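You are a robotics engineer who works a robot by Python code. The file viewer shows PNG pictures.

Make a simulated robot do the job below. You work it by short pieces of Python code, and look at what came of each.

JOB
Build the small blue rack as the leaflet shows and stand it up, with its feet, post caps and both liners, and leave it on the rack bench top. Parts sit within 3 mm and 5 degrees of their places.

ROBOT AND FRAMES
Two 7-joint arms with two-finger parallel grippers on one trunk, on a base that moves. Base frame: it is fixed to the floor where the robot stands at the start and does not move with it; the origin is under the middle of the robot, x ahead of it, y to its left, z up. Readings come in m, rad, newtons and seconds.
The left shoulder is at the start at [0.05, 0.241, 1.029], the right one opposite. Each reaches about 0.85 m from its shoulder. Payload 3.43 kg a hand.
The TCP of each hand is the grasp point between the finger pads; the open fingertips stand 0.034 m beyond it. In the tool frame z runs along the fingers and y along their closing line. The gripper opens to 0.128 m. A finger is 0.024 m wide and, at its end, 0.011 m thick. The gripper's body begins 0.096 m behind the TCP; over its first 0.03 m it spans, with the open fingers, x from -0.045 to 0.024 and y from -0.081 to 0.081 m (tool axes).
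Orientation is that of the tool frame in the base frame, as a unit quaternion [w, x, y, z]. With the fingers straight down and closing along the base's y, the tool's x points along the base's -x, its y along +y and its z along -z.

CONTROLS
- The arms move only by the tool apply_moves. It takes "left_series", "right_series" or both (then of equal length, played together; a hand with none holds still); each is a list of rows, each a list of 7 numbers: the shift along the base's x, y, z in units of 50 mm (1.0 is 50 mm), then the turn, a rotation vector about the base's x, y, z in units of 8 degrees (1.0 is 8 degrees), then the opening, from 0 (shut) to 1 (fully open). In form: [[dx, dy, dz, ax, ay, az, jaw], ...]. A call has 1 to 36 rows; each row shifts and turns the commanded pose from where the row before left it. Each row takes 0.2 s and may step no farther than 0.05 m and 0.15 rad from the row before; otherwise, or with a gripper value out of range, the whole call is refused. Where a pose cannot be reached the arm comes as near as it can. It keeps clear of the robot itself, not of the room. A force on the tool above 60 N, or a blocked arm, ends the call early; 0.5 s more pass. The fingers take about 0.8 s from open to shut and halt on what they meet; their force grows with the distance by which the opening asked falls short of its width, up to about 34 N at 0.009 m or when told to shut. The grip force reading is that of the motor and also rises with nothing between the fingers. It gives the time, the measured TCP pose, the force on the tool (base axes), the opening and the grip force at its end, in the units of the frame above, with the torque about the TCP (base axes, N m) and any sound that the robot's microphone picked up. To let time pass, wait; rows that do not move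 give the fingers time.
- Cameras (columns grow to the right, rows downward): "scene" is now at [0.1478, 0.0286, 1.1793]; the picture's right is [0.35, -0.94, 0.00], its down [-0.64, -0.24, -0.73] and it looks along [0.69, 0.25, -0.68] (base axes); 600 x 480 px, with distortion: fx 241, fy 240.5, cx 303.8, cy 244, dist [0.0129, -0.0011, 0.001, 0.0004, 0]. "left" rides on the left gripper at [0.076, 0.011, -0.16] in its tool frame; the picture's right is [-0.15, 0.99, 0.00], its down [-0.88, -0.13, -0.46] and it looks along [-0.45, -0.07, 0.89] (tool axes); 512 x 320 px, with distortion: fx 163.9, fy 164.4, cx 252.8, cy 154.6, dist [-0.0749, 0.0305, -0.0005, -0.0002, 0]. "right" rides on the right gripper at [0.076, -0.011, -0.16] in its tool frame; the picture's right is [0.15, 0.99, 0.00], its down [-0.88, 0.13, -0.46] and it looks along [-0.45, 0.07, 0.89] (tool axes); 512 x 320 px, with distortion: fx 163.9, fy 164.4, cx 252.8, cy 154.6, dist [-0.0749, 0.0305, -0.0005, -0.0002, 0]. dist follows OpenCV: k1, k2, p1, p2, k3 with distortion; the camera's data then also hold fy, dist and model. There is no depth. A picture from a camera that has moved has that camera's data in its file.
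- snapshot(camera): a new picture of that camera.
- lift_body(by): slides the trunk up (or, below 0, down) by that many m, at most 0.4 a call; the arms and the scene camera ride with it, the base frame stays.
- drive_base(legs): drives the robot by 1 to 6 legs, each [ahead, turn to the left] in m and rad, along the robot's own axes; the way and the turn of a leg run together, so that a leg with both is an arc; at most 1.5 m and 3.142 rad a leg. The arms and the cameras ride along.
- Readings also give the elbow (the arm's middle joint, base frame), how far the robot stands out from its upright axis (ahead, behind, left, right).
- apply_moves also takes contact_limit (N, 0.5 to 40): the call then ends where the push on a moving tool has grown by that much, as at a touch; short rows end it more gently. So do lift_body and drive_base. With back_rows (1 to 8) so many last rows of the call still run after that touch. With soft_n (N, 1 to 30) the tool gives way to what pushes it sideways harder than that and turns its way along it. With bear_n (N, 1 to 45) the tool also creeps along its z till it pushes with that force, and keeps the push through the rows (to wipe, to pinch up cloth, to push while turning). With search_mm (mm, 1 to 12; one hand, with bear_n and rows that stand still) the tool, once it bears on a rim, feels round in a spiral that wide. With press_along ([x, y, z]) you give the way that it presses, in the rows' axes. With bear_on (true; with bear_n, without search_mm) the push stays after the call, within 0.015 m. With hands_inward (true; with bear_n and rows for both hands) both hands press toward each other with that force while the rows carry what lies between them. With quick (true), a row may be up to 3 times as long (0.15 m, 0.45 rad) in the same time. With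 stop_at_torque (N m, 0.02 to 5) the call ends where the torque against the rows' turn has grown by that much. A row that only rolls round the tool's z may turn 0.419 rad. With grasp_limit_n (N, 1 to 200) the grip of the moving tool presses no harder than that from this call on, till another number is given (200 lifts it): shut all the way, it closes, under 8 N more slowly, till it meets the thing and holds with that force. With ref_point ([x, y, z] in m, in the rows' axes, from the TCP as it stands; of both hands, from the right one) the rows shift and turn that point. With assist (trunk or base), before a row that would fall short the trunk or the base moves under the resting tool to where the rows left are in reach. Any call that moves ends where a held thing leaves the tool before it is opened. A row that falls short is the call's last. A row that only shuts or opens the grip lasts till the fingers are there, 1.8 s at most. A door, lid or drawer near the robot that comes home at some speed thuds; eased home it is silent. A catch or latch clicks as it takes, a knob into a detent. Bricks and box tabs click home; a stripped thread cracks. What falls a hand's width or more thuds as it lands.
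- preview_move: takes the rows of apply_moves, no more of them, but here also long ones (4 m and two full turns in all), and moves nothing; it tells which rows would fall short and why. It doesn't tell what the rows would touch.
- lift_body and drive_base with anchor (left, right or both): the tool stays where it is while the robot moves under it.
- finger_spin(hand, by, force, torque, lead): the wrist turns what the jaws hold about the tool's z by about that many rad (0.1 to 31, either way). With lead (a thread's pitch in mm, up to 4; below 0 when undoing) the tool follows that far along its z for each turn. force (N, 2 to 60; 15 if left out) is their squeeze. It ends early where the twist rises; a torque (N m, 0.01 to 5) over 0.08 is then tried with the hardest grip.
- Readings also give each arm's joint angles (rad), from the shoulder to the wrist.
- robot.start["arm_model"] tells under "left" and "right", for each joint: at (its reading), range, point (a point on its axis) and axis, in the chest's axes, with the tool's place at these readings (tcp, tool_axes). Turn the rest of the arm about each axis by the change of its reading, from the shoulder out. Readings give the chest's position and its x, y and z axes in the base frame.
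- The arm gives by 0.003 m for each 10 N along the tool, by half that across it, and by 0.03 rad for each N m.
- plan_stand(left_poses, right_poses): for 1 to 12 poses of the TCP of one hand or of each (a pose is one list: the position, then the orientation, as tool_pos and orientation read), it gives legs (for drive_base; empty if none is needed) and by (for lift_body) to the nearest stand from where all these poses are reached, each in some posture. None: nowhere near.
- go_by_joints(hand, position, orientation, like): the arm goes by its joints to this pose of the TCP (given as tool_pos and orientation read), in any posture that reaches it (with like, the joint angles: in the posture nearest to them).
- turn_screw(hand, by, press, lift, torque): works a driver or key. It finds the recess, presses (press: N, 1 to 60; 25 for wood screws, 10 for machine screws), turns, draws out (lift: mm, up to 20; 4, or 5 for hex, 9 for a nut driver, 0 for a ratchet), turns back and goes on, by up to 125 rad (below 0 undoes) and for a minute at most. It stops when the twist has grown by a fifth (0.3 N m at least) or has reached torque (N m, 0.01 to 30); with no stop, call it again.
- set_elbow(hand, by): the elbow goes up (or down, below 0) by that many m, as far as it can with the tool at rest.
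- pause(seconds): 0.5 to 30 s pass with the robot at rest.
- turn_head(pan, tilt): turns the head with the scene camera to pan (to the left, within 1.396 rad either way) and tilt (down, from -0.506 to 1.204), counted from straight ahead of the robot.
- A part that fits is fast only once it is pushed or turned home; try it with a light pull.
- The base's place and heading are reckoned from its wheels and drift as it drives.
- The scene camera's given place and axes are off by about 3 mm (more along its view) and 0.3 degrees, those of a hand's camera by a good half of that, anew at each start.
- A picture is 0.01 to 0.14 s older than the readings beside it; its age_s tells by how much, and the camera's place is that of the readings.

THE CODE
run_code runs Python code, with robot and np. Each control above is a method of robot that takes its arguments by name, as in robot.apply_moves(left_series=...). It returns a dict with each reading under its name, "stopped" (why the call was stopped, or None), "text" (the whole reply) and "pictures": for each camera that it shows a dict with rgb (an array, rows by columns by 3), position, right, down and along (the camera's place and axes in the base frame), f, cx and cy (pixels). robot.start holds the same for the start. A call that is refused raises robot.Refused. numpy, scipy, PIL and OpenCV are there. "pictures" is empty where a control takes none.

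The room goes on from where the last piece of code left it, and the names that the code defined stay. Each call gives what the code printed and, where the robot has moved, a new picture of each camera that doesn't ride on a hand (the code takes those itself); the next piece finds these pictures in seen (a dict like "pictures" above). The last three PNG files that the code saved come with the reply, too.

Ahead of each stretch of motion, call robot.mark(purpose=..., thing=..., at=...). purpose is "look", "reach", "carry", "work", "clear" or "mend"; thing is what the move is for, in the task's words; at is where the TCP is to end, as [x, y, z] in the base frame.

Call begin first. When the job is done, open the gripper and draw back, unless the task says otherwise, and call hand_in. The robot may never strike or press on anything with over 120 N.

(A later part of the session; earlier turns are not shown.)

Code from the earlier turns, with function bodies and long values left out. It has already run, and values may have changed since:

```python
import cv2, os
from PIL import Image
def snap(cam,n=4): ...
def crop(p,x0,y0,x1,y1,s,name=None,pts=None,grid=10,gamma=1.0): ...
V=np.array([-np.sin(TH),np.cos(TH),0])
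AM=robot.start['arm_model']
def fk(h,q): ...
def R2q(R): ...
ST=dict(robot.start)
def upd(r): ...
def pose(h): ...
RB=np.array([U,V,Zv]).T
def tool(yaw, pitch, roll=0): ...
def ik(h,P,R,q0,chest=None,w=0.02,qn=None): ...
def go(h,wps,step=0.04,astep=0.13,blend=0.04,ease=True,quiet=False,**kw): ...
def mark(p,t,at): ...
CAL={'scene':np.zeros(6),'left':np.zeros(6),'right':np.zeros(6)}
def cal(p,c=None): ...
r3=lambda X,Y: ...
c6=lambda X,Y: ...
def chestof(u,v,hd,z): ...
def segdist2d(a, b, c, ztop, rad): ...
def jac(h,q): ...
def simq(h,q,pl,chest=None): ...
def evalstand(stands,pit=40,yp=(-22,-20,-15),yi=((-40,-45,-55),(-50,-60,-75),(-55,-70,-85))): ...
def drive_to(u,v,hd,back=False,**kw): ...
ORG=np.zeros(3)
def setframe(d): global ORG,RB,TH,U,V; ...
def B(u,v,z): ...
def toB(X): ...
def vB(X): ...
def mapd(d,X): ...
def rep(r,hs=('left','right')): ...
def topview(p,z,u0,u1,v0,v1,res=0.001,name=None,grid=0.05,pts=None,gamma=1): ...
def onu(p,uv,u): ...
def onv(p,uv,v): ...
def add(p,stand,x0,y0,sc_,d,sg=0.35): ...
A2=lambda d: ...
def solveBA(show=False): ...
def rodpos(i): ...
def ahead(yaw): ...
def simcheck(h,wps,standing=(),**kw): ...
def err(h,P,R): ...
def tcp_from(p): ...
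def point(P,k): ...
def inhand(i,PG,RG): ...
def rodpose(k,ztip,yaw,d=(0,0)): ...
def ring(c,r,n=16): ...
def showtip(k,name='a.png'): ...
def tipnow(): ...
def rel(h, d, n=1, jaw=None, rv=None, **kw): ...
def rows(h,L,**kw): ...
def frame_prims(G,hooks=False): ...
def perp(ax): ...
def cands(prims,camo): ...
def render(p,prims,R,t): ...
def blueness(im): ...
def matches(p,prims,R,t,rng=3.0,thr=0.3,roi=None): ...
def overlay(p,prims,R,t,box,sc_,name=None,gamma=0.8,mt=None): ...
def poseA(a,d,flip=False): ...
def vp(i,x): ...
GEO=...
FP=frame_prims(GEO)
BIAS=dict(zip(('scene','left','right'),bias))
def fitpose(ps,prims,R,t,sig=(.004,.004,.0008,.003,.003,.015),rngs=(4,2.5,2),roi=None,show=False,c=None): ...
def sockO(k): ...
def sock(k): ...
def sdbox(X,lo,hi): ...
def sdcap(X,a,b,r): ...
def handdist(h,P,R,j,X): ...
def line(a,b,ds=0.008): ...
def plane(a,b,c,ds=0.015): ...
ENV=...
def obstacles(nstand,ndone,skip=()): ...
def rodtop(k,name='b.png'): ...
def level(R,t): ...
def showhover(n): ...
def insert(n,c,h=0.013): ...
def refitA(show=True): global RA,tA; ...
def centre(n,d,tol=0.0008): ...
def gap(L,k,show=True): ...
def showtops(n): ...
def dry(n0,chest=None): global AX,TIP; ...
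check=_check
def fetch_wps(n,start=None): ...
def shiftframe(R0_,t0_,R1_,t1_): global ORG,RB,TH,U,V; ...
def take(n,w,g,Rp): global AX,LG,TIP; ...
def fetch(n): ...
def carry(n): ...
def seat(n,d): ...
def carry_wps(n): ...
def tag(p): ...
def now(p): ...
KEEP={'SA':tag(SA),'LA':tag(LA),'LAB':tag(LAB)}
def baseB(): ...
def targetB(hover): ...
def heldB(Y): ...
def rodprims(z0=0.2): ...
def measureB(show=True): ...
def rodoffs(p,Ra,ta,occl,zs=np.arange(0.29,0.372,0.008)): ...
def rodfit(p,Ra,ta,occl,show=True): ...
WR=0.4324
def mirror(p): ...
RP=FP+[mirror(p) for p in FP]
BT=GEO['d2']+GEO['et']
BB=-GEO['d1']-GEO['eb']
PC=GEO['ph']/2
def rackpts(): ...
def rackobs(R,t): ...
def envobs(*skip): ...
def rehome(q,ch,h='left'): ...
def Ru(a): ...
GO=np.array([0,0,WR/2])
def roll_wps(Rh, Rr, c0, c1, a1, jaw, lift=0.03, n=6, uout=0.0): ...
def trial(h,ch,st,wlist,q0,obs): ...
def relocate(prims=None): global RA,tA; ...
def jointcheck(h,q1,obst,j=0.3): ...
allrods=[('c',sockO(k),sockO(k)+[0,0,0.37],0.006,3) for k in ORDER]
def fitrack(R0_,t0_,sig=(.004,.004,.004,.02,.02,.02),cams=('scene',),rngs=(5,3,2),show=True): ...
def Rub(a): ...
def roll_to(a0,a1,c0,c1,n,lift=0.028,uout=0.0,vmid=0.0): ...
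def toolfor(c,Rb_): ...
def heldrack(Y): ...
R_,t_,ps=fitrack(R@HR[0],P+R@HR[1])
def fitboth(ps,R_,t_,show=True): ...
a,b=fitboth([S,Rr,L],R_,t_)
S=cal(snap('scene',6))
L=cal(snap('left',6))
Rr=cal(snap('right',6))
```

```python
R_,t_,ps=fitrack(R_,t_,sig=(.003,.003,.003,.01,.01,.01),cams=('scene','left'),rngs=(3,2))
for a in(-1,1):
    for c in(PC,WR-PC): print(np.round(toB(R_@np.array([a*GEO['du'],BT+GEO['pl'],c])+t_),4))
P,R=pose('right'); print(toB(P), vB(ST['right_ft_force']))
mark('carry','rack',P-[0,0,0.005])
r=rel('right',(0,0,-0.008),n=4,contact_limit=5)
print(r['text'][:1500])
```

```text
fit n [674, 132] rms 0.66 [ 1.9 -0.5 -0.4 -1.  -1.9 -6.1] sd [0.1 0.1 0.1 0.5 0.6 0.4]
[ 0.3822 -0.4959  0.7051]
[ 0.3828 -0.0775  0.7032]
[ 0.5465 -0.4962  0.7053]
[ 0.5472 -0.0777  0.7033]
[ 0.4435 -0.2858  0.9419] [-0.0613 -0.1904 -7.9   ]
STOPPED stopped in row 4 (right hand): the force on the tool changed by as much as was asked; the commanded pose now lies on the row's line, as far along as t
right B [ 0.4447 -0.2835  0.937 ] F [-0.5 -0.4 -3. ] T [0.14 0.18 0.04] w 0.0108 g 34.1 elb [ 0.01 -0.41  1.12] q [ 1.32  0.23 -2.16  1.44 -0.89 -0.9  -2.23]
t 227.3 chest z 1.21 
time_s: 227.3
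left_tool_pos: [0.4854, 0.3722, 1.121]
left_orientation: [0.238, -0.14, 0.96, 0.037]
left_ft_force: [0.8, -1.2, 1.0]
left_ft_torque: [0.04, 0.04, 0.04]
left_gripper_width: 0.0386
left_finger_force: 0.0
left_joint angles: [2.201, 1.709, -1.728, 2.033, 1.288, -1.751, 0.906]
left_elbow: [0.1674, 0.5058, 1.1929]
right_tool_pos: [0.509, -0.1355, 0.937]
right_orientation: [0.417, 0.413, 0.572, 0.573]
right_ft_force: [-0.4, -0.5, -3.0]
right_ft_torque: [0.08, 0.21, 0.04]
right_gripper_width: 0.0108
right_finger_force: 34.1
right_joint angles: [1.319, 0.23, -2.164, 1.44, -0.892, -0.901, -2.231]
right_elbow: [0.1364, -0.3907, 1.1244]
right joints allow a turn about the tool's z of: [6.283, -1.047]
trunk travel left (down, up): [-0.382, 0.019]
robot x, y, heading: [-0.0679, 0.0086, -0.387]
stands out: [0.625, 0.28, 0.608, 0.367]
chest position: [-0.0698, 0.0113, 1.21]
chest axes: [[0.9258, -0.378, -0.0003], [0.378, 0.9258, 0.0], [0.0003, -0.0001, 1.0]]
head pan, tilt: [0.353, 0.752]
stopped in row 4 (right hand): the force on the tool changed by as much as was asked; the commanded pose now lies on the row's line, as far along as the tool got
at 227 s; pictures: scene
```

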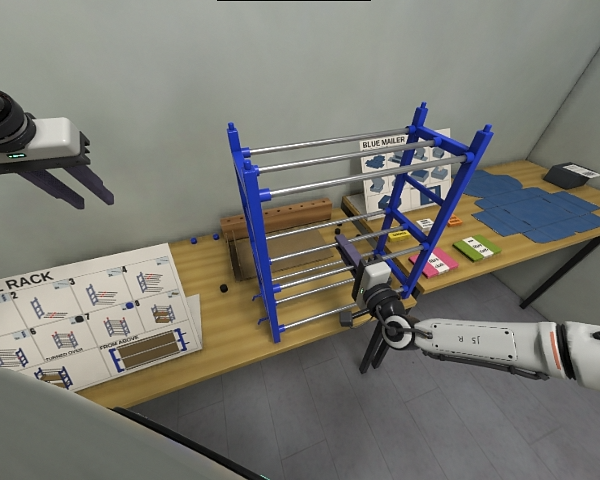

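```python
P,R=pose('right')
mark('clear','rack',P)
r=rows('right',[(0,0,-0.0005,0),(0,0,0,0.18),(0,0,0,0.25),(0,0,0,0.25)])
R_,t_,ps=fitrack(R_,t_-[0,0,0.004],sig=(.003,.003,.003,.01,.01,.01),cams=('scene','left'),rngs=(3,2))
for a in(-1,1):
    for c in(PC,WR-PC): print(np.round(toB(R_@np.array([a*GEO['du'],BT+GEO['pl'],c])+t_),4))
a_,b_=fitboth(ps,R_,t_)
```

```text
right B [ 0.4451 -0.2848  0.9368] F [0.1 0.1 0.6] T [-0.02  0.01  0.02] w 0.0322 g 0.1 elb [ 0.01 -0.41  1.12] q [ 1.31  0.23 -2.17  1.43 -0.9  -0.9  -2.23]
t 229.4 chest z 1.2094 
fit n [691, 136] rms 0.62 [-0.2  1.1 -1.6  6.4  1.4  3.4] sd [0.1 0.1 0.1 0.4 0.6 0.4]
[ 0.3823 -0.4935  0.6983]
[ 0.3815 -0.0751  0.699 ]
[ 0.5467 -0.4932  0.6982]
[ 0.5459 -0.0748  0.6989]
fit n [395, 0] rms 0.69 [ 1.3 -1.4 -1.4 -4.5 -1.7 -2.7] sd [0.4 0.6 0.3 1.8 1.5 2.4]
fit n [274, 138] rms 0.43 [ 1.2  0.2  0.1  0.8 -0.3  6.5] sd [0.2 0.1 0.2 0.6 0.9 1.2]
Bn [ -1.8  -2.7 432.1] Bf [ -1.8  -2.5 433.6] Mm [ -2.1  -2.6 434.1] Tn [ -2.3  -2.7 434.2] Tf [ -2.3  -2.5 435.7]
at 229 s; pictures: scene
```

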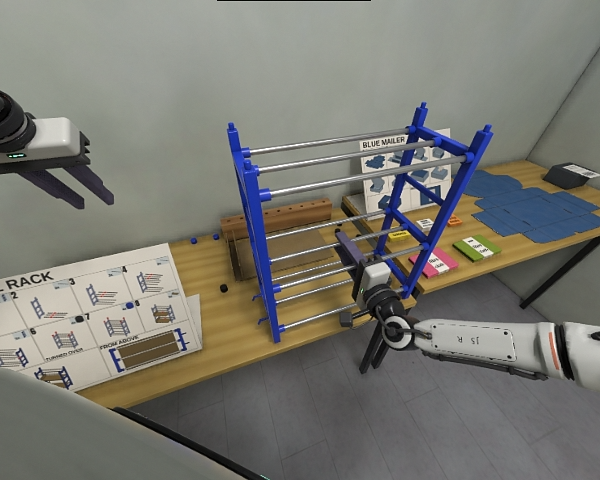

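```python
def stand_pose(R,t,up):
    """level a fitted rack pose; up=+1 upright, -1 upside-down"""
    b=RB.T@R; c=toB(R@GO+t); cv=b[:,2].copy(); cv[2]=0; cv/=np.linalg.norm(cv); bv=np.array([0,0,float(up)]); av=np.cross(bv,cv)
    Rn=RB@np.array([av,bv,cv]).T; c[2]=0.7+((BT+GEO['pl']) if up<0 else -BB+FH); return Rn,B(*c)-Rn@GO
FH=0.014
RA,tA=stand_pose(R_,t_,-1); print(toB(RA@GO+tA),RB.T@RA)
def W(a,b,c): return toB(RA@np.array([a,b,c])+tA)
print(W(0,0,0),W(0,0,WR))
ob={**envobs(),**rackobs(RA,tA)}
P,R=pose('right'); print(np.round(RB.T@R,2)); print(np.round(RB.T@tool(0,0,90),2))
A0=W(0,0,0)
for pitch,yaw,zc in[(0,6,1.21),(15,6,1.21),(25,8,1.21),(0,6,1.12)]:
    Rb=tool(yaw,pitch,90); tip=Rb@np.array([0.012,0,0.034])
    Pb=B(*(A0+[0.0,-0.008,0]))-tip
    wp=[(B(0.31,-0.29,0.937),None,None),(B(0.30,-0.50,0.95),Rb,0.0),(Pb-0.08*Rb[:,2]-0.005*V,Rb,0),(Pb,Rb,0)]
    ch=(np.array([*ST['chest position'][:2],zc]),np.array(ST['chest axes']).T)
    print(pitch,yaw,zc,toB(Pb)); check('right',wp,ob,chest=ch)
```

```text
[ 0.4643 -0.2846  0.9355] [[ 1.      0.     -0.0019]
 [ 0.0019  0.      1.    ]
 [ 0.     -1.      0.    ]]
[ 0.4647 -0.5008  0.9355] [ 0.4638 -0.0684  0.9355]
[[-0.   -0.01  1.  ]
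 [ 1.    0.01  0.  ]
 [-0.01  1.    0.01]]
[[ 0.  0.  1.]
 [ 1.  0.  0.]
 [-0.  1.  0.]]
0 6 1.21 [ 0.4321 -0.5243  0.9355]
rows 15 err 0.0001 q [ 1.33  0.28 -2.43  0.65 -1.68 -0.89 -1.  ] dq 0.19 {'rackrods': ('fing', 8, 3), 'rackframes': ('fing', 4, 14)}
15 6 1.21 [ 0.4333 -0.5241  0.9443]
rows 15 err 0.0001 q [ 1.55  0.33 -2.5   0.89 -1.8  -0.61 -0.88] dq 0.25 {'rackrods': ('fing', 8, 2), 'rackframes': ('fing', 4, 11)}
25 8 1.21 [ 0.4358 -0.5249  0.9499]
rows 15 err 0.0002 q [ 1.64  0.29 -2.56  0.87 -2.12 -0.52 -0.51] dq 0.40 {'rackrods': ('fing', 8, 2), 'rackframes': ('body', 4, 14)}
0 6 1.12 [ 0.4321 -0.5243  0.9355]
rows 15 err 0.0002 q [ 1.54  0.46 -2.28  1.   -1.77 -0.7  -1.07] dq 0.25 {'rackrods': ('fing', 8, 3), 'rackframes': ('fing', 4, 14)}
at 229 s; pictures: none, as the robot has not moved
```

```python
def rodtool(p,psi,sg):
    p=np.radians(p); ps_=np.radians(psi); y=sg*np.array([np.sin(p),0,np.cos(p)]); z=np.cos(ps_)*np.array([np.cos(p),0,-np.sin(p)])-np.sin(ps_)*np.array([0,1.,0])
    return RB@np.array([np.cross(y,z),y,z]).T
Rb=tool(6,10,90); Pb=B(*(A0+[0.0,-0.008,0]))-Rb@np.array([0.012,0,0.034])
wpR=[(B(0.31,-0.29,0.937),None,None),(B(0.30,-0.50,0.95),Rb,0.0),(Pb-0.08*Rb[:,2]-0.005*V,Rb,0),(Pb,Rb,0)]
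check('right',wpR,ob)
for sg in(1,-1):
  for psi,vv in[(10,-0.2),(25,-0.27),(35,-0.33)]:
    Rl=rodtool(45,psi,sg); rod=W(0,0,vv-A0[1]); Pl=B(*rod)-0.012*Rl[:,2]
    pre=Pl-0.13*Rl[:,2]
    wp=[(B(0.42,0.12,1.12),None,None),(B(0.30,-0.03,1.07),Rl,0.24),(pre,Rl,0.24),(Pl,Rl,0.24)]
    print(sg,psi,np.round(toB(pre),3),np.round(RB.T@Rl[:,0],2)); check('left',wp,ob)
```

```text
rows 15 err 0.0001 q [ 1.48  0.33 -2.47  0.84 -1.75 -0.7  -0.96] dq 0.21 {'rackrods': ('fing', 8, 3), 'rackframes': ('fing', 4, 14)}
1 10 [ 0.365 -0.175  1.034] [ 0.12  0.98 -0.12]
rows 26 err 0.0495 q [ 1.89  0.28 -2.29  1.89  0.94 -1.31  0.87] dq 0.16 {'rackrods': ('fore', 1, 25), 'rackframes': ('fore', -17, 25)}
1 25 [ 0.373 -0.21   1.026] [ 0.3   0.91 -0.3 ]
rows 28 err 0.0907 q [ 1.96  0.17 -2.44  1.81  0.75 -1.    1.06] dq 0.16 {'rackrods': ('fore', -4, 27), 'rackframes': ('fore', -20, 27)}
1 35 [ 0.382 -0.249  1.018] [ 0.41  0.82 -0.41]
rows 29 err 0.1188 q [ 1.97  0.03 -2.56  1.68  0.58 -0.8   1.27] dq 0.20 {'rackrods': ('fore', -7, 28), 'rackframes': ('fore', -19, 28)}
-1 10 [ 0.365 -0.175  1.034] [-0.12 -0.98  0.12]
rows 26 err 0.1784 q [ 0.56  0.18 -0.72  1.89 -0.23 -1.84  2.77] dq 1.77 {'rackrods': ('fing', 9, 25), 'rackframes': ('fing', 3, 19)}
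-1 25 [ 0.373 -0.21   1.026] [-0.3  -0.91  0.3 ]
rows 27 err 0.1540 q [ 0.55  0.16 -0.69  1.81 -0.15 -1.53  2.76] dq 1.91 {'rackrods': ('fing', 9, 26), 'rackframes': ('body', 9, 21)}
-1 35 [ 0.382 -0.249  1.018] [-0.41 -0.82  0.41]
rows 28 err 0.2274 q [ 1.78  0.28 -2.26  1.17  1.72 -0.43  2.73] dq 1.04 {'rackrods': ('fore', -50, 26), 'rackframes': ('fore', -29, 27)}
at 229 s; pictures: none, as the robot has not moved
```

```python
print(robot.start['stands out'], robot.start['left_joint angles'], robot.start['right_joint angles'])
FEET={'f0':(0.6096,0.044),'f1':(0.796,-0.467),'f2':(0.747,-0.435),'f3':(0.683,-0.499),'c1':(0.694,-0.4315),'c2':(0.634,-0.440)}
def smallpose(xy,z,yaw,pitch,roll=0,d=0.024):
    R=tool(yaw,pitch,roll); return B(xy[0],xy[1],z)-d*R[:,2],R
def armclear(h,q,ch,obst,j=0.3):
    p,r,pts=fk(h,q); P=ch[1]@p+ch[0]; R=ch[1]@r; pb=toB(pts@ch[1].T+ch[0]); best=(9,)
    for nm,(Xb,rad) in obst.items():
        d=handdist(h,P,R,j,Xb@RB.T+ORG); d['fore']=sdcap(Xb,pb[3],pb[5],0.048).min(); d['upper']=sdcap(Xb,pb[1],pb[3],0.06).min()
        if nm=='bench': d.pop('fing')
        k=min(d,key=d.get); best=min(best,(d[k]-rad,nm,k))
    return (round(best[0]*1000),)+best[1:]
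SEEDS=[np.array(s_) for s_ in([0.8,0.5,-1.0,1.5,0,0,0],[1.3,0.9,-1.5,1.5,1.0,-1.0,0.5],[1.3,0.9,-1.5,1.5,-1.0,1.0,-0.5],[1.3,0.9,-1.5,1.5,1.0,1.0,-0.5],[1.3,0.9,-1.5,1.5,-1.0,-1.0,0.5])]
def sols(h,P,R,ch,obst,j=0.3,seeds=None):
    out=[]; rg=np.array(AM[h]['range'])
    for s_ in seeds or SEEDS:
        q,e1,e2,pts=ik(h,P,R,s_,ch,w=0.01)
        if e1<0.002 and e2<0.01: out.append((np.round(q,2).tolist(),round(float(np.minimum(q-rg[:,0],rg[:,1]-q).min()),2),armclear(h,q,ch,obst,j)))
    return out
ch=chestof(0.07,-0.43,15,1.1)
for k,yaw in[('f1',45),('f2',60),('f3',60),('c1',80),('c2',110)]:
    print(k,sols('right',*smallpose(FEET[k],0.710,yaw,60),ch,ob)[:3])
for nm,xy,yaw in[('RF',(0.382,-0.4935),40),('RR',(0.547,-0.493),30),('LF',(0.382,-0.075),60),('LR',(0.546,-0.075),60)]:
    print(nm,sols('right',*smallpose(xy,1.24,yaw,60),ch,ob)[:3])
print('f0',sols('left',*smallpose(FEET['f0'],0.71,5,60),ch,ob)[:3])
for nm,xy,yaw in[('LF',(0.382,-0.075),0),('LR',(0.546,-0.075),0)]:
    print(nm,sols('left',*smallpose(xy,1.24,yaw,60),ch,ob)[:3])
```

```text
[0.462, 0.28, 0.413, 0.42] [2.485, 0.398, -1.791, 1.192, 2.321, -2.011, 0.873] [2.569, 0.433, -1.714, 1.36, -0.705, 2.011, -2.08]
f1 [([0.93, 0.44, -0.78, 0.99, 0.97, -1.09, -0.26], 0.85, (9, 'bench2', 'body')), ([1.17, 0.56, -1.36, 0.99, 1.36, -0.86, -0.14], 0.95, (9, 'bench2', 'body')), ([1.33, 0.57, -1.71, 0.99, 1.61, -0.72, -0.12], 0.86, (9, 'bench2', 'body'))]
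f2 [([0.9, 0.49, -0.83, 1.12, 1.1, -1.13, -0.43], 0.88, (34, 'bench2', 'cam')), ([1.14, 0.6, -1.35, 1.12, 1.44, -0.9, -0.35], 1.0, (34, 'bench2', 'cam')), ([1.71, 0.39, -2.57, 1.12, -0.39, 0.4, 2.33], 0.0, (34, 'bench2', 'cam'))]
f3 [([0.8, 0.83, -0.96, 1.52, 1.22, -1.04, -0.28], 0.97, (3, 'bench2', 'fing')), ([1.12, 0.91, -1.45, 1.52, 1.41, -0.81, -0.2], 0.99, (3, 'bench2', 'fing')), ([1.82, 0.67, -2.57, 1.52, -0.9, 0.27, 2.66], 0.0, (3, 'bench2', 'fing'))]
c1 [([0.86, 0.54, -0.83, 1.2, 1.26, -1.23, -0.77], 0.78, (34, 'bench2', 'cam')), ([1.09, 0.65, -1.28, 1.2, 1.57, -1.01, -0.73], 1.0, (34, 'bench2', 'cam')), ([1.72, 0.46, -2.52, 1.2, -0.32, 0.52, 1.92], 0.05, (34, 'bench2', 'cam'))]
c2 [([0.86, 0.52, -0.79, 1.16, 1.38, -1.47, -1.29], 0.53, (8, 'rackframes', 'body')), ([1.06, 0.63, -1.21, 1.16, 1.68, -1.27, -1.28], 0.74, (8, 'rackframes', 'body')), ([1.5, 0.61, -2.03, 1.16, -0.82, 0.94, 1.69], 0.54, (8, 'rackframes', 'body'))]
RF [([2.33, 0.69, -0.93, 1.91, 2.17, -2.01, 1.11], 0.0, (11, 'rackframes', 'fing')), ([2.43, 0.74, -1.06, 1.91, 2.2, -1.93, 1.05], 0.07, (11, 'rackframes', 'fing')), ([2.33, 0.69, -0.93, 1.91, -0.98, 2.01, -2.03], 0.0, (11, 'rackframes', 'fing'))]
RR [([2.16, 0.66, -1.07, 1.6, 1.74, -2.01, 0.79], 0.0, (11, 'rackframes', 'fing')), ([2.21, 0.68, -1.14, 1.6, 1.78, -1.97, 0.78], 0.04, (11, 'rackframes', 'fing')), ([2.27, 0.7, -1.24, 1.6, -1.31, 1.91, -2.38], 0.09, (11, 'rackframes', 'fing'))]
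LF []
LR []
f0 [([0.81, 0.74, -0.84, 1.33, 0.89, -1.07, 0.24], 0.94, (2, 'leaflet', 'body')), ([1.17, 0.85, -1.48, 1.33, 1.14, -0.82, 0.43], 1.09, (2, 'leaflet', 'body')), ([1.47, 0.82, -1.96, 1.33, -1.82, 0.63, -2.61], 0.39, (2, 'leaflet', 'body'))]
LF [([2.32, 0.94, -1.19, 1.72, 1.92, -2.01, 0.7], 0.0, (11, 'rackframes', 'fing')), ([2.32, 0.94, -1.19, 1.72, 1.92, -2.01, 0.7], 0.0, (11, 'rackframes', 'fing')), ([2.32, 0.94, -1.19, 1.72, -1.22, 2.01, -2.45], 0.0, (11, 'rackframes', 'fing'))]
LR [([2.02, 0.53, -0.96, 1.21, 1.41, -2.01, 0.41], 0.0, (11, 'rackframes', 'fing')), ([2.12, 0.58, -1.17, 1.21, 1.56, -1.9, 0.42], 0.11, (11, 'rackframes', 'fing')), ([2.26, 0.61, -1.43, 1.21, -1.41, 1.78, -2.73], 0.23, (11, 'rackframes', 'fing'))]
at 229 s; pictures: none, as the robot has not moved
```

```python
ch=chestof(0.07,-0.43,15,1.21)
for k,yaw in[('f1',45),('f2',60),('f3',60),('c1',80),('c2',110)]:
    print(k,sols('right',*smallpose(FEET[k],0.710,yaw,60),ch,ob)[:2])
for nm,xy,yaw in[('RF',(0.382,-0.4935),40),('RR',(0.547,-0.493),30),('LF',(0.382,-0.075),70),('LF',(0.382,-0.075),90)]:
    print(nm,sols('right',*smallpose(xy,1.24,yaw,60),ch,ob)[:2])
print('f0',sols('left',*smallpose(FEET['f0'],0.71,10,60),ch,ob)[:2])
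for nm,xy,yaw in[('LF',(0.382,-0.075),0),('LR',(0.546,-0.075),0)]:
    print(nm,sols('left',*smallpose(xy,1.24,yaw,60),ch,ob)[:2])
def Tgrips(Rr_,tr_,depth=0.055,sx=1):
    """tool poses on the middle rungs from outside; sx=+1: camera toward object -a"""
    out={}
    for h,c,zs in(('right',depth,1),('left',WR-depth,-1)):
        z=zs*Rr_[:,2]; x=-sx*Rr_[:,0]; out[h]=(Rr_@np.array([0,0,c])+tr_,np.array([x,np.cross(z,x),z]).T)
    return out
for sx in(1,-1):
  G=Tgrips(RA,tA,sx=sx)
  for chz in(1.1,1.2):
    for h in G: print(sx,chz,h,sols(h,*G[h],chestof(0.07,-0.43,15,chz),envobs()))
```

```text
f1 [([0.87, 0.24, -0.62, 0.55, 0.91, -0.85, -0.57], 0.51, (9, 'bench2', 'body')), ([1.0, 0.33, -1.24, 0.55, 1.42, -0.7, -0.48], 0.51, (9, 'bench2', 'body'))]
f2 [([0.8, 0.31, -0.72, 0.77, 1.04, -0.94, -0.71], 0.71, (34, 'bench2', 'cam')), ([0.97, 0.41, -1.26, 0.77, 1.47, -0.75, -0.62], 0.73, (34, 'bench2', 'cam'))]
f3 [([0.66, 0.68, -0.94, 1.25, 1.17, -0.85, -0.47], 1.08, (3, 'bench2', 'fing')), ([0.93, 0.76, -1.45, 1.25, 1.42, -0.63, -0.38], 1.12, (3, 'bench2', 'fing'))]
c1 [([0.75, 0.37, -0.73, 0.87, 1.17, -1.08, -1.04], 0.77, (34, 'bench2', 'cam')), ([0.92, 0.48, -1.21, 0.87, 1.56, -0.89, -0.99], 0.84, (34, 'bench2', 'cam'))]
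c2 [([0.76, 0.35, -0.7, 0.82, 1.23, -1.34, -1.56], 0.66, (8, 'rackframes', 'body')), ([0.92, 0.45, -1.17, 0.82, 1.64, -1.16, -1.53], 0.79, (8, 'rackframes', 'body'))]
RF [([2.13, 0.84, -0.92, 2.31, 2.12, -1.82, 1.23], 0.19, (11, 'rackframes', 'fing')), ([2.25, 0.89, -1.07, 2.31, 2.14, -1.74, 1.18], 0.21, (11, 'rackframes', 'fing'))]
RR [([1.78, 0.76, -0.88, 1.97, 1.61, -1.97, 0.92], 0.03, (11, 'rackframes', 'fing')), ([2.01, 0.86, -1.18, 1.97, 1.72, -1.79, 0.9], 0.22, (11, 'rackframes', 'fing'))]
LF [([1.92, -0.4, -1.0, 1.09, 1.37, -1.65, 0.55], 0.0, (11, 'rackframes', 'fing')), ([2.01, -0.35, -1.14, 1.09, 1.54, -1.55, 0.57], 0.05, (11, 'rackframes', 'fing'))]
LF [([1.82, -0.4, -0.88, 1.03, 1.39, -1.67, 0.14], 0.0, (-6, 'rackframes', 'upper')), ([1.94, -0.33, -1.08, 1.03, 1.63, -1.53, 0.15], 0.07, (11, 'rackframes', 'fing'))]
f0 [([0.69, 0.57, -0.82, 1.06, 0.74, -0.85, 0.26], 0.97, (9, 'leaflet', 'body')), ([1.0, 0.68, -1.5, 1.06, 1.03, -0.62, 0.53], 1.02, (9, 'leaflet', 'body'))]
LF [([1.77, 1.06, -0.78, 2.09, 1.78, -1.99, 0.82], 0.02, (11, 'rackframes', 'fing')), ([2.01, 1.14, -1.07, 2.09, 1.85, -1.85, 0.78], 0.16, (11, 'rackframes', 'fing'))]
LR [([1.62, 0.62, -0.74, 1.6, 1.26, -2.0, 0.53], 0.0, (11, 'rackframes', 'fing')), ([1.92, 0.78, -1.21, 1.6, 1.55, -1.72, 0.57], 0.28, (11, 'rackframes', 'fing'))]
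1 1.1 right [([0.98, 1.36, -1.54, 2.13, 0.23, 0.59, 2.41], 0.38, (84, 'bench2', 'body')), ([-0.12, 0.71, -0.02, 2.13, 2.1, -0.95, 0.35], 0.38, (80, 'bench2', 'fore')), ([-0.12, 0.64, 0.02, 2.13, -1.11, 1.02, -2.74], 0.26, (73, 'bench2', 'fore')), ([1.88, 1.22, -2.57, 2.13, 0.71, 0.72, 2.0], 0.0, (84, 'bench2', 'body')), ([1.26, 1.35, -1.83, 2.13, -2.8, -0.61, -0.83], 0.07, (84, 'bench2', 'body'))]
1 1.1 left [([1.32, 0.92, -1.73, 1.17, -0.0, 1.57, 2.76], 0.24, (23, 'leaflet', 'wrist')), ([0.78, 0.79, -0.71, 1.17, 2.57, -1.68, -0.01], 0.29, (23, 'leaflet', 'wrist')), ([0.66, 0.63, -0.35, 1.17, -0.83, 1.8, -3.0], 0.0, (23, 'leaflet', 'wrist')), ([1.74, 0.73, -2.57, 1.17, 0.51, 1.65, 2.42], 0.0, (23, 'leaflet', 'wrist')), ([1.59, 0.85, -2.22, 1.17, -2.86, -1.59, -0.57], 0.0, (23, 'leaflet', 'wrist'))]
1 1.2 right [([0.87, 1.19, -1.66, 1.89, 0.33, 0.72, 2.12], 0.62, (84, 'bench2', 'body')), ([-0.16, 0.68, -0.18, 1.89, 2.2, -0.98, -0.02], 0.62, (84, 'bench2', 'body')), ([1.13, 1.17, -1.99, 1.89, -2.63, -0.76, -1.17], 0.24, (84, 'bench2', 'body')), ([1.56, 0.99, -2.57, 1.89, 0.89, 0.94, 1.7], 0.0, (84, 'bench2', 'body')), ([1.09, 1.17, -1.94, 1.89, -2.65, -0.75, -1.15], 0.21, (84, 'bench2', 'body'))]
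1 1.2 left [([1.14, 0.75, -1.75, 0.88, -0.01, 1.67, 2.57], 0.33, (23, 'leaflet', 'wrist')), ([0.71, 0.63, -0.69, 0.88, 2.41, -1.8, -0.23], 0.2, (23, 'leaflet', 'wrist')), ([1.43, 0.6, -2.54, 0.87, 0.55, 1.75, 2.3], 0.03, (23, 'leaflet', 'wrist')), ([1.33, 0.68, -2.24, 0.88, -2.81, -1.7, -0.74], 0.05, (23, 'leaflet', 'wrist'))]
-1 1.1 right [([0.46, 1.32, -0.94, 2.13, -0.03, 0.58, -0.49], 0.38, (84, 'bench2', 'body')), ([1.01, 1.36, -1.56, 2.13, 0.24, 0.59, -0.74], 0.38, (84, 'bench2', 'body')), ([0.84, 1.36, -1.38, 2.13, 0.17, 0.58, -0.67], 0.38, (84, 'bench2', 'body')), ([1.21, 1.36, -1.78, 2.13, 0.32, 0.6, -0.81], 0.38, (84, 'bench2', 'body')), ([1.88, 1.22, -2.57, 2.13, -2.44, -0.72, 2.0], 0.0, (84, 'bench2', 'body'))]
-1 1.1 left [([0.99, 0.89, -1.14, 1.17, -0.32, 1.6, -0.17], 0.41, (23, 'leaflet', 'wrist')), ([1.32, 0.92, -1.72, 1.17, -0.01, 1.57, -0.38], 0.44, (23, 'leaflet', 'wrist')), ([1.1, 0.91, -1.33, 1.17, -0.21, 1.58, -0.24], 0.42, (23, 'leaflet', 'wrist')), ([1.43, 0.9, -1.92, 1.17, 0.1, 1.57, -0.45], 0.44, (23, 'leaflet', 'wrist')), ([1.74, 0.73, -2.57, 1.17, -2.64, -1.65, 2.42], 0.0, (23, 'leaflet', 'wrist'))]
-1 1.2 right [([0.29, 1.13, -0.95, 1.89, -0.12, 0.69, -0.65], 0.62, (84, 'bench2', 'body')), ([0.76, 1.2, -1.54, 1.89, 0.26, 0.71, -0.97], 0.62, (84, 'bench2', 'body')), ([0.52, 1.18, -1.25, 1.89, 0.09, 0.69, -0.82], 0.62, (84, 'bench2', 'body')), ([1.01, 1.18, -1.84, 1.89, 0.43, 0.74, -1.1], 0.62, (84, 'bench2', 'body')), ([1.56, 0.99, -2.57, 1.89, -2.26, -0.94, 1.7], 0.0, (84, 'bench2', 'body'))]
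-1 1.2 left [([0.91, 0.74, -1.23, 0.88, -0.35, 1.7, -0.4], 0.3, (23, 'leaflet', 'wrist')), ([1.16, 0.75, -1.81, 0.88, 0.03, 1.67, -0.59], 0.33, (23, 'leaflet', 'wrist')), ([0.94, 0.74, -1.3, 0.88, -0.31, 1.7, -0.42], 0.31, (23, 'leaflet', 'wrist')), ([1.24, 0.73, -1.99, 0.88, 0.16, 1.68, -0.65], 0.33, (23, 'leaflet', 'wrist')), ([1.44, 0.59, -2.57, 0.88, -2.57, -1.75, 2.29], 0.0, (23, 'leaflet', 'wrist'))]
at 229 s; pictures: none, as the robot has not moved
```

```python
import time
t0=time.time()
S2=[np.array([1.1,0.6,-1.3,1.2,1.3,-0.9,-0.3]),np.array([2.2,0.5,-1.3,1.6,1.7,-1.6,0.7])]
obs_small={k:v for k,v in ob.items() if k in('rackframes','rackrods','leaflet')}
def score(h,poses,ch,seed,obst=obs_small):
    best=(-1,-99,None)
    for i,(P,R) in enumerate(poses):
        sh=ch[0]+ch[1]@np.array([0.05,0.241 if h=='left' else -0.241,0])
        if np.linalg.norm(P-0.236*R[:,2]-sh)>0.615: continue
        for s_ in sols(h,P,R,ch,obst,seeds=[seed]):
            if (min(s_[1],0.5)+min(s_[2][0],10)*0.02)>(min(best[0],0.5)+min(best[1],10)*0.02): best=(s_[1],s_[2][0],i)
    return best
G=Tgrips(RA,tA,sx=-1)
for u,v,hd in[(0.07,-0.36,10),(0.07,-0.36,20),(0.07,-0.36,30),(0.07,-0.43,25),(0.03,-0.43,25),(0.03,-0.43,35),(0.03,-0.36,30),(0.03,-0.36,40),(0.05,-0.5,25),(0.05,-0.5,35),(0.0,-0.5,40),(0.05,-0.56,30),(0.05,-0.62,45)]:
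    ch=chestof(u,v,hd,1.21)
    print(u,v,hd,'f1',score('right',[smallpose(FEET['f1'],0.71,y,60) for y in(30,50)],ch,S2[0]),'c2',score('right',[smallpose(FEET['c2'],0.71,110,60)],ch,S2[0]),
      'LF',score('right',[smallpose((0.382,-0.075),1.24,y,60) for y in(50,75)],ch,S2[1]),'RF',score('right',[smallpose((0.382,-0.4935),1.24,y,60) for y in(30,70,110)],ch,S2[1]),
      'f0',score('left',[smallpose(FEET['f0'],0.71,12,60)],ch,S2[0]),'TL',score('left',[G['left']],chestof(u,v,hd,1.1),np.array([1.3,.9,-1.7,1.2,0,1.5,-.4])))
print(time.time()-t0)
```

```text
0.07 -0.36 10 f1 (0.59, 27, 0) c2 (0.67, 8, 0) LF (0.25, 11, 1) RF (0.31, 11, 1) f0 (1.12, 11, 0) TL (0.7, 8, 0)
0.07 -0.36 20 f1 (0.94, 45, 0) c2 (0.86, 8, 0) LF (0.43, 11, 1) RF (0.24, 11, 1) f0 (0.86, 11, 0) TL (0.63, 8, 0)
0.07 -0.36 30 f1 (1.16, 50, 0) c2 (1.0, 8, 0) LF (0.42, 11, 0) RF (0.09, 11, 1) f0 (0.57, 11, 0) TL (0.51, 8, 0)
0.07 -0.43 25 f1 (1.0, 58, 0) c2 (0.94, 8, 0) LF (0.3, 11, 1) RF (0.28, 11, 2) f0 (0.72, 11, 0) TL (0.33, 8, 0)
0.03 -0.43 25 f1 (0.7, 42, 0) c2 (0.79, 8, 0) LF (0.33, 11, 1) RF (0.27, 11, 1) f0 (-1, -99, None) TL (0.18, 8, 0)
0.03 -0.43 35 f1 (0.98, 54, 0) c2 (0.96, 8, 0) LF (0.52, 11, 1) RF (0.18, 11, 2) f0 (-1, -99, None) TL (-1, -99, None)
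0.03 -0.36 30 f1 (0.91, 39, 0) c2 (0.87, 8, 0) LF (0.52, 11, 1) RF (0.09, 11, 1) f0 (0.1, 4, 0) TL (0.37, 8, 0)
0.03 -0.36 40 f1 (1.1, 27, 0) c2 (0.8, 8, 0) LF (0.36, 11, 0) RF (0.0, 11, 1) f0 (-1, -99, None) TL (-1, -99, None)
0.05 -0.5 25 f1 (0.71, 55, 0) c2 (0.83, 8, 0) LF (0.04, 11, 1) RF (0.33, 11, 2) f0 (-1, -99, None) TL (-1, -99, None)
0.05 -0.5 35 f1 (1.01, 66, 0) c2 (1.02, 8, 0) LF (0.3, 11, 1) RF (0.32, 11, 2) f0 (-1, -99, None) TL (-1, -99, None)
0.0 -0.5 40 f1 (0.79, 53, 0) c2 (0.88, 8, 0) LF (0.46, 11, 1) RF (0.24, 11, 2) f0 (-1, -99, None) TL (-1, -99, None)
0.05 -0.56 30 f1 (0.7, 62, 0) c2 (0.84, 8, 0) LF (-1, -99, None) RF (0.37, 11, 2) f0 (-1, -99, None) TL (-1, -99, None)
0.05 -0.62 45 f1 (0.96, 66, 0) c2 (1.07, 8, 0) LF (-1, -99, None) RF (0.38, 11, 2) f0 (-1, -99, None) TL (-1, -99, None)
9.496326446533203
at 229 s; pictures: none, as the robot has not moved
```

```python
S1=(-0.128,-0.412,15); ch1=chestof(*S1,1.21)
cur=(np.array(ST['chest position']),np.array(ST['chest axes']).T)
def tocur(P,R,ch,c0=None):
    c0=c0 or (np.array(ST['chest position']),np.array(ST['chest axes']).T); Rd=c0[1]@ch[1].T; return Rd@(P-ch[0])+c0[0],Rd@R
Rl=rodtool(45,10,1); rod=W(0,0,0.17); Pl=B(*rod)-0.012*Rl[:,2]; pre=Pl-0.13*Rl[:,2]
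print(toB(Pl),toB(pre))
for s_ in sols('left',Pl,Rl,ch1,ob): print(s_)
tuckL=(B(0.23,-0.27,0.90),Rl); tuckR=(B(0.25,-0.54,0.93),Rb)
print('tuck'); 
for s_ in sols('left',*tuckL,ch1,ob): print(s_, np.round((fk('left',s_[0])[2][3]),2))
print(toB(tocur(*tuckL,ch1)[0]),toB(tocur(*tuckR,ch1)[0]))
PR,RR_=tocur(*tuckR,ch1)
check('right',[(B(0.31,-0.288,0.937),None,None),(PR,RR_,0)],ob); qR=check.last[0]; print(np.round(fk('right',qR)[2][3],2))
check('right',[(Pb-0.08*Rb[:,2]-0.005*V,Rb,0),(Pb,Rb,0)],ob,q0=qR,start=tuckR,chest=ch1)
PL,RL_=tocur(*tuckL,ch1)
check('left',[(B(0.45,0.15,1.08),tool(-10,45,20),None),(B(0.32,0.0,0.95),tool(-30,45,55),None),(PL,RL_,0.24)],ob); qL=check.last[0]; print(np.round(fk('left',qL)[2][3],2))
check('left',[(pre,Rl,0.24),(Pl,Rl,0.24)],ob,q0=qL,start=tuckL,chest=ch1)
```

```text
[ 0.456  -0.3287  0.9438] [ 0.3655 -0.3061  1.0344]
([1.16, 0.23, -1.37, 1.56, 0.57, -1.1, -0.51], 0.63, (12, 'rackrods', 'fing'))
([1.49, 0.22, -1.79, 1.56, 0.73, -0.89, -0.19], 0.63, (12, 'rackrods', 'fing'))
([1.37, 0.24, -1.65, 1.56, 0.68, -0.97, -0.3], 0.64, (12, 'rackrods', 'fing'))
([1.58, 0.2, -1.9, 1.56, 0.76, -0.83, -0.11], 0.6, (12, 'rackrods', 'fing'))
([1.29, 0.24, -1.55, 1.56, 0.64, -1.02, -0.38], 0.65, (12, 'rackrods', 'fing'))
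tuck
([0.75, 0.7, -1.42, 2.39, 0.15, -1.34, -0.3], 0.12, (107, 'rackrods', 'fing')) [ 0.22  0.43 -0.18]
([1.25, 0.66, -1.91, 2.39, 0.19, -1.28, 0.11], 0.12, (107, 'rackrods', 'fing')) [ 0.29  0.42 -0.09]
([1.01, 0.7, -1.67, 2.39, 0.17, -1.31, -0.09], 0.12, (107, 'rackrods', 'fing')) [ 0.26  0.43 -0.13]
([1.06, 0.7, -1.73, 2.39, 0.18, -1.3, -0.05], 0.12, (107, 'rackrods', 'fing')) [ 0.27  0.43 -0.12]
([1.22, 0.67, -1.88, 2.39, 0.18, -1.28, 0.08], 0.12, (107, 'rackrods', 'fing')) [ 0.29  0.42 -0.09]
[ 0.2612 -0.1789  0.8994] [ 0.0513 -0.35    0.9294]
rows 12 err 0.0001 q [ 0.75  0.85 -2.14  2.43 -1.   -2.   -2.85] dq 0.20 {'rackrods': ('fing', 8, 2)}
[ 0.19 -0.46 -0.17]
rows 7 err 0.0000 q [ 1.08  0.94 -1.9   2.15 -0.53 -1.49 -2.75] dq 0.10 {'rackrods': ('fing', 33, 6), 'rackframes': ('fing', 4, 6)}
rows 21 err 0.1247 q [ 1.91  0.16 -2.55  2.39  0.17 -1.13  0.96] dq 0.41 {'rackrods': ('fing', 40, 14), 'rackframes': ('upper', 26, 13)}
[0.35 0.28 0.09]
rows 10 err 0.0001 q [ 2.03 -0.14 -2.53  1.56  0.73 -0.41  0.64] dq 0.13 {'rackrods': ('fing', 9, 9)}
at 229 s; pictures: none, as the robot has not moved
```

```python
Rb=tool(27,10,0); Pb=B(*(A0+[0.0,-0.006,0]))-Rb@np.array([0,0.011,0.034]); print(toB(Pb))
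for s_ in sols('right',Pb,Rb,ch1,ob,j=0): print(s_)
def show(h,q):
    p,r,pts=fk(h,q); print(h,q,'tcp',np.round(p,2),'tip r %.2f'%np.hypot(*(p+0.034*r[:,2])[:2]),'elb',np.round(pts[3],2),'wr',np.round(pts[5],2),'z',np.round(r[:,2],2),'x',np.round(r[:,0],2))
for q in([0.3,0.35,-0.9,2.0,0.4,-1.2,-0.5],[0.2,0.4,-0.7,2.1,0.3,-1.2,-0.8],[0.3,0.45,-1.0,2.1,0.4,-0.9,-0.6],[0.4,0.5,-1.0,2.2,0.5,-1.0,-0.6]): show('left',np.array(q))
for q in([0.2,0.5,-0.9,2.1,0.0,-0.5,-1.0],[0.0,0.5,-0.7,2.0,0.3,-0.6,0],[0.0,0.6,-0.8,2.0,0.8,-0.6,0.3]): show('right',np.array(q))
```

```text
[ 0.4398 -0.5318  0.9414]
([-0.24, 0.55, -0.09, 2.1, 0.15, -0.37, 0.37], 0.41, (3, 'rackframes', 'fing'))
([0.76, 1.23, -1.51, 2.1, -0.83, -0.8, 2.03], 0.41, (3, 'rackframes', 'fing'))
([-0.25, 0.49, -0.05, 2.1, -2.86, 0.39, -2.96], 0.0, (3, 'rackframes', 'fing'))
([1.09, 1.22, -1.89, 2.1, 2.31, 0.89, -1.01], 0.41, (3, 'rackframes', 'fing'))
([0.8, 1.23, -1.56, 2.1, -0.83, -0.81, 2.04], 0.41, (3, 'rackframes', 'fing'))
left [ 0.3   0.35 -0.9   2.    0.4  -1.2  -0.5 ] tcp [ 0.4  -0.03 -0.39] tip r 0.42 elb [ 0.15  0.33 -0.28] wr [ 0.31  0.09 -0.2 ] z [ 0.39 -0.5  -0.77] x [ 0.07  0.85 -0.52]
left [ 0.2  0.4 -0.7  2.1  0.3 -1.2 -0.8] tcp [ 0.45  0.04 -0.35] tip r 0.46 elb [ 0.12  0.35 -0.28] wr [ 0.31  0.14 -0.19] z [ 0.56 -0.42 -0.72] x [ 0.22  0.91 -0.36]
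left [ 0.3   0.45 -1.    2.1   0.4  -0.9  -0.6 ] tcp [ 0.38 -0.07 -0.34] tip r 0.40 elb [ 0.14  0.36 -0.27] wr [ 0.28  0.1  -0.21] z [ 0.42 -0.7  -0.58] x [ 0.35  0.72 -0.6 ]
left [ 0.4  0.5 -1.   2.2  0.5 -1.  -0.6] tcp [ 0.37 -0.06 -0.31] tip r 0.40 elb [ 0.17  0.38 -0.25] wr [ 0.28  0.11 -0.17] z [ 0.39 -0.7  -0.59] x [ 0.4   0.71 -0.58]
right [ 0.2  0.5 -0.9  2.1  0.  -0.5 -1. ] tcp [ 0.44  0.04 -0.27] tip r 0.47 elb [ 0.12 -0.38 -0.27] wr [ 0.28 -0.13 -0.22] z [ 0.68  0.7  -0.22] x [ 0.7  -0.71 -0.09]
right [ 0.   0.5 -0.7  2.   0.3 -0.6  0. ] tcp [ 0.43 -0.03 -0.39] tip r 0.45 elb [ 0.07 -0.38 -0.28] wr [ 0.28 -0.17 -0.27] z [ 0.64  0.59 -0.49] x [-0.3  -0.4  -0.87]
right [ 0.   0.6 -0.8  2.   0.8 -0.6  0.3] tcp [ 0.34  0.   -0.42] tip r 0.35 elb [ 0.06 -0.4  -0.26] wr [ 0.26 -0.18 -0.29] z [ 0.35  0.77 -0.54] x [-0.8  -0.06 -0.6 ]
at 229 s; pictures: none, as the robot has not moved
```

```python
for q in([0.0,0.5,-0.35,2.1,0.3,-0.8,0.2],[0.0,0.5,-0.3,2.2,0.3,-0.9,0.2],[0.1,0.55,-0.4,2.2,0.5,-1.0,0.2]): show('right',np.array(q))
for q in([0.2,0.4,-0.55,2.2,0.3,-1.3,-0.9],[0.2,0.45,-0.6,2.25,0.3,-1.35,-0.9],[0.3,0.45,-0.7,2.3,0.4,-1.4,-0.8]): show('left',np.array(q))
qLt=np.array([0.3,0.45,-0.7,2.3,0.4,-1.4,-0.8]); qRt=np.array([0.1,0.55,-0.4,2.2,0.5,-1.0,0.2])
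jointcheck('left',qLt,ob)
check('left',[(pre,Rl,0.24),(Pl,Rl,0.24)],ob,q0=qLt,start=rehome(qLt,ch1,'left'),chest=ch1)
check('right',[(Pb-0.08*Rb[:,2]-0.005*V,Rb,0),(Pb,Rb,0)],ob,q0=qRt,start=rehome(qRt,ch1,'right'),chest=ch1)
wp=[(B(0.28,-0.288,0.937),None,None)]
check('right',wp,ob)
mark('clear','rack',wp[0][0]); r=go('right',wp)
jointcheck('right',qRt,ob)
```

```text
right [ 0.    0.5  -0.35  2.1   0.3  -0.8   0.2 ] tcp [ 0.51 -0.16 -0.31] tip r 0.56 elb [ 0.07 -0.38 -0.28] wr [ 0.32 -0.24 -0.2 ] z [ 0.82  0.34 -0.46] x [-0.42 -0.19 -0.89]
right [ 0.   0.5 -0.3  2.2  0.3 -0.9  0.2] tcp [ 0.51 -0.17 -0.28] tip r 0.56 elb [ 0.07 -0.38 -0.27] wr [ 0.31 -0.24 -0.17] z [ 0.83  0.32 -0.45] x [-0.41 -0.19 -0.89]
right [ 0.1   0.55 -0.4   2.2   0.5  -1.    0.2 ] tcp [ 0.49 -0.12 -0.29] tip r 0.52 elb [ 0.1  -0.4  -0.27] wr [ 0.32 -0.23 -0.16] z [ 0.7   0.46 -0.54] x [-0.5  -0.22 -0.84]
left [ 0.2   0.4  -0.55  2.2   0.3  -1.3  -0.9 ] tcp [ 0.47  0.08 -0.3 ] tip r 0.50 elb [ 0.12  0.35 -0.28] wr [ 0.32  0.17 -0.14] z [ 0.64 -0.36 -0.67] x [ 0.21  0.93 -0.3 ]
left [ 0.2   0.45 -0.6   2.25  0.3  -1.35 -0.9 ] tcp [ 0.45  0.08 -0.31] tip r 0.47 elb [ 0.12  0.37 -0.28] wr [ 0.3   0.17 -0.14] z [ 0.61 -0.34 -0.71] x [ 0.25  0.94 -0.24]
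left [ 0.3   0.45 -0.7   2.3   0.4  -1.4  -0.8 ] tcp [ 0.42  0.04 -0.29] tip r 0.44 elb [ 0.15  0.36 -0.27] wr [ 0.29  0.15 -0.12] z [ 0.55 -0.44 -0.71] x [ 0.31  0.9  -0.32]
[[0.58, 0.21, 1.12], [0.59, 0.12, 1.11], [0.56, -0.0, 1.06], [0.47, -0.11, 0.99], [0.37, -0.18, 0.94], [0.29, -0.21, 0.92]] {'rackrods': (-9, 'fing', np.float64(0.8)), 'rackframes': (-43, 'wrist', np.float64(0.65))}
rows 9 err 0.0000 q [ 0.77  0.04 -0.87  1.56  0.29 -1.29 -0.94] dq 0.13 {'rackrods': ('fing', 9, 8)}
rows 9 err 0.0000 q [-0.25  0.5  -0.06  2.1   0.24 -0.38  0.24] dq 0.15 {'rackrods': ('fing', -16, 1), 'rackframes': ('fing', -19, 2)}
rows 6 err 0.0000 q [ 1.33  0.6  -2.33  1.98 -1.06 -1.14 -2.39] dq 0.13 {'rackrods': ('fing', 8, 2)}
right B [ 0.2779 -0.2871  0.9356] F [-0.  -0.4  0.8] T [-0.04 -0.02 -0.06] w 0.0322 g 0.1 elb [-0.11 -0.47  1.12] q [ 1.23  0.67 -2.22  1.98 -1.11 -1.06 -2.44]
t 231.0 chest z 1.2091 
[[0.28, -0.29, 0.93], [0.3, -0.29, 0.94], [0.31, -0.3, 0.94], [0.3, -0.32, 0.93], [0.27, -0.34, 0.92], [0.23, -0.37, 0.92]] {'rackrods': (24, 'fing', np.float64(0.35))}
at 231 s; pictures: scene
```

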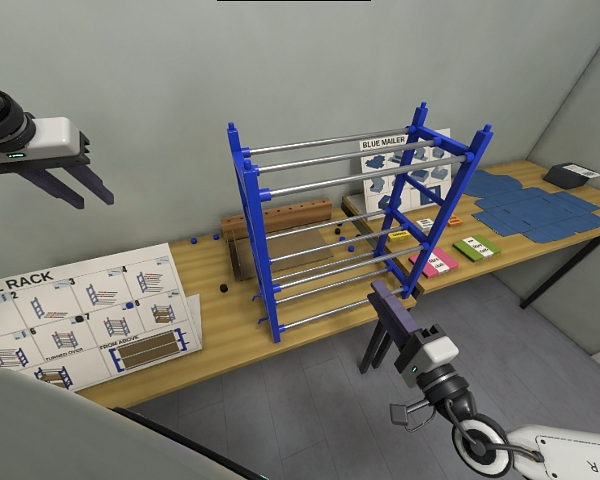

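```python
S1=(-0.165,-0.422,15); ch1=chestof(*S1,1.21)
qRt=np.array([-0.15,0.5,-0.3,2.25,0.4,-0.8,0.2]); qLt=np.array([0.3,0.4,-0.65,2.25,0.35,-1.35,-0.85]); show('right',qRt); show('left',qLt)
check('left',[(pre,Rl,0.24),(Pl,Rl,0.24)],ob,q0=qLt,start=rehome(qLt,ch1,'left'),chest=ch1)
check('right',[(Pb-0.11*Rb[:,2]-0.012*V,Rb,0),(Pb,Rb,0)],ob,q0=qRt,start=rehome(qRt,ch1,'right'),chest=ch1)
print(toB(rehome(qRt,ch1,'right')[0]),toB(rehome(qLt,ch1,'left')[0]))
def jointcheck2(h,q0,q1,ch,obst,j=0.3):
    o=[armclear(h,np.array(q0)+(np.array(q1)-q0)*s_,ch,obst,j) for s_ in np.linspace(0,1,21)]; print(h,min(o))
u0,v0,h0=baseB(); chb=chestof(u0-0.2*np.cos(np.radians(h0)),v0-0.2*np.sin(np.radians(h0)),h0,1.21)
jointcheck2('left',ST['left_joint angles'],qLt,chb,ob); jointcheck2('right',ST['right_joint angles'],qRt,chb,ob)
for hd in range(-90,16,15): print(hd,armclear('left',qLt,chestof(S1[0],S1[1],hd,1.21),ob),armclear('right',qRt,chestof(S1[0],S1[1],hd,1.21),ob))
```

```text
right [-0.15  0.5  -0.3   2.25  0.4  -0.8   0.2 ] tcp [ 0.46 -0.13 -0.3 ] tip r 0.50 elb [ 0.03 -0.38 -0.27] wr [ 0.28 -0.24 -0.19] z [ 0.77  0.45 -0.45] x [-0.46 -0.09 -0.88]
left [ 0.3   0.4  -0.65  2.25  0.35 -1.35 -0.85] tcp [ 0.45  0.04 -0.27] tip r 0.47 elb [ 0.15  0.35 -0.27] wr [ 0.31  0.15 -0.12] z [ 0.61 -0.44 -0.66] x [ 0.3   0.9  -0.32]
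rows 9 err 0.0000 q [ 0.82 -0.01 -0.8   1.39  0.32 -1.21 -1.03] dq 0.14 {'rackrods': ('fing', 9, 8)}
rows 9 err 0.0000 q [-0.11  0.49 -0.1   1.99  0.3  -0.4   0.18] dq 0.15 {'rackrods': ('fing', 18, 1), 'rackframes': ('fing', 3, 8)}
[ 0.3137 -0.4311  0.9093] [ 0.2613 -0.2632  0.9369]
left (35, 'rackframes', 'fing')
right (181, 'rackframes', 'fing')
-90 (141, 'rackframes', 'upper') (625, 'bench2', 'fing')
-75 (99, 'rackframes', 'upper') (504, 'bench2', 'fing')
-60 (102, 'rackrods', 'upper') (386, 'bench2', 'fing')
-45 (113, 'rackframes', 'cam') (282, 'bench2', 'fing')
-30 (80, 'rackframes', 'cam') (200, 'bench2', 'fing')
-15 (48, 'rackframes', 'fing') (137, 'bench2', 'fing')
0 (42, 'rackrods', 'fing') (59, 'rackframes', 'fing')
15 (69, 'rackrods', 'fing') (34, 'rackrods', 'fing')
at 231 s; pictures: none, as the robot has not moved
```

```python
def curch(): return (np.array(ST['chest position']),np.array(ST['chest axes']).T)
def goq(h,q):
    P,R=rehome(np.array(q),curch(),h); r=upd(robot.go_by_joints(hand=h,position=[float(x) for x in P],orientation=[float(x) for x in R2q(R)],like=[float(x) for x in q])); rep(r,(h,)); return r
mark('mend','rack rod that popped',Pl)
r=upd(robot.drive_base(legs=[[-0.22,0]])); print(r['stopped'],baseB())
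jointcheck('left',qLt,ob); jointcheck('right',qRt,ob)
if not r['stopped']:
    goq('right',qRt); goq('left',qLt)
    u0,v0,h0=baseB(); br=np.degrees(np.arctan2(S1[1]-v0,S1[0]-u0)); print(br,np.hypot(S1[1]-v0,S1[0]-u0))
    r=upd(robot.drive_base(legs=[[0,float(np.radians(br-h0)*1.02)]])); print(r['stopped'],baseB(),ST['stands out'])
```

```text
stopped in leg 1: the robot was blocked (the scanner: something stands in the base's way); the commanded pose is now the measured one (np.float64(-0.0987), np.float64(0.0659), np.float64(-40.3))
[[0.54, 0.24, 1.12], [0.56, 0.14, 1.12], [0.53, 0.02, 1.07], [0.44, -0.1, 1.0], [0.34, -0.17, 0.96], [0.28, -0.19, 0.94]] {'rackrods': (-9, 'fing', np.float64(0.7)), 'rackframes': (-28, 'body', np.float64(0.6))}
[[0.24, -0.26, 0.94], [0.26, -0.24, 0.93], [0.27, -0.23, 0.93], [0.26, -0.25, 0.92], [0.22, -0.28, 0.92], [0.17, -0.33, 0.91]] {'rackrods': (67, 'fing', np.float64(0.35))}
at 235 s; pictures: scene
```

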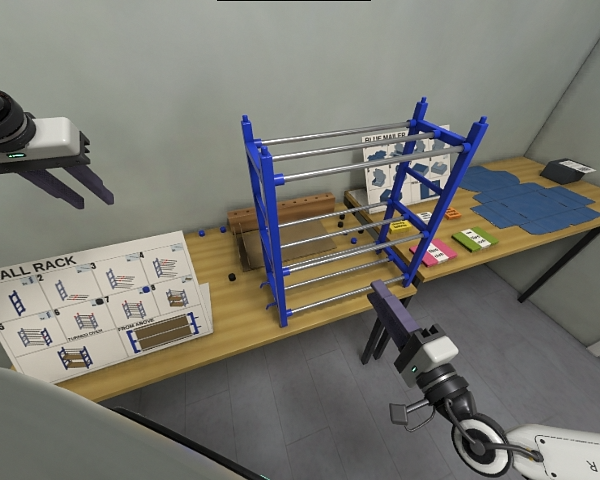

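```python
print(r['text'][-700:])
mark('look','floor on the way to the rack',pose('right')[0])
r=upd(robot.turn_head(pan=-1.396,tilt=0.7))
S=cal(snap('scene',4)); Image.fromarray(cv2.resize(S['rgb'],None,fx=2,fy=2,interpolation=cv2.INTER_CUBIC)).save('s.png')
topview(S,0.0,-1.3,0.6,-1.5,0.6,res=0.0025,name='t.png',grid=0.2)
```

```text
entation: [0.42, 0.411, 0.572, 0.573]
right_ft_force: [0.1, 0.0, -0.1]
right_ft_torque: [-0.01, 0.03, 0.01]
right_gripper_width: 0.0322
right_finger_force: 0.0
right_joint angles: [1.234, 0.665, -2.217, 1.977, -1.11, -1.061, -2.435]
right_elbow: [-0.0127, -0.468, 1.1168]
trunk travel left (down, up): [-0.381, 0.02]
robot x, y, heading: [-0.1153, 0.0306, -0.392]
stands out: [0.5, 0.28, 0.608, 0.491]
chest position: [-0.115, 0.0299, 1.2097]
chest axes: [[0.9258, -0.3781, 0.0], [0.3781, 0.9258, 0.0], [0.0, 0.0, 1.0]]
head pan, tilt: [0.353, 0.752]
stops so far: 1
stopped in leg 1: the robot was blocked (the scanner: something stands in the base's way); the commanded pose is now the measured one
at 237 s; pictures: scene, s.png, t.png
```

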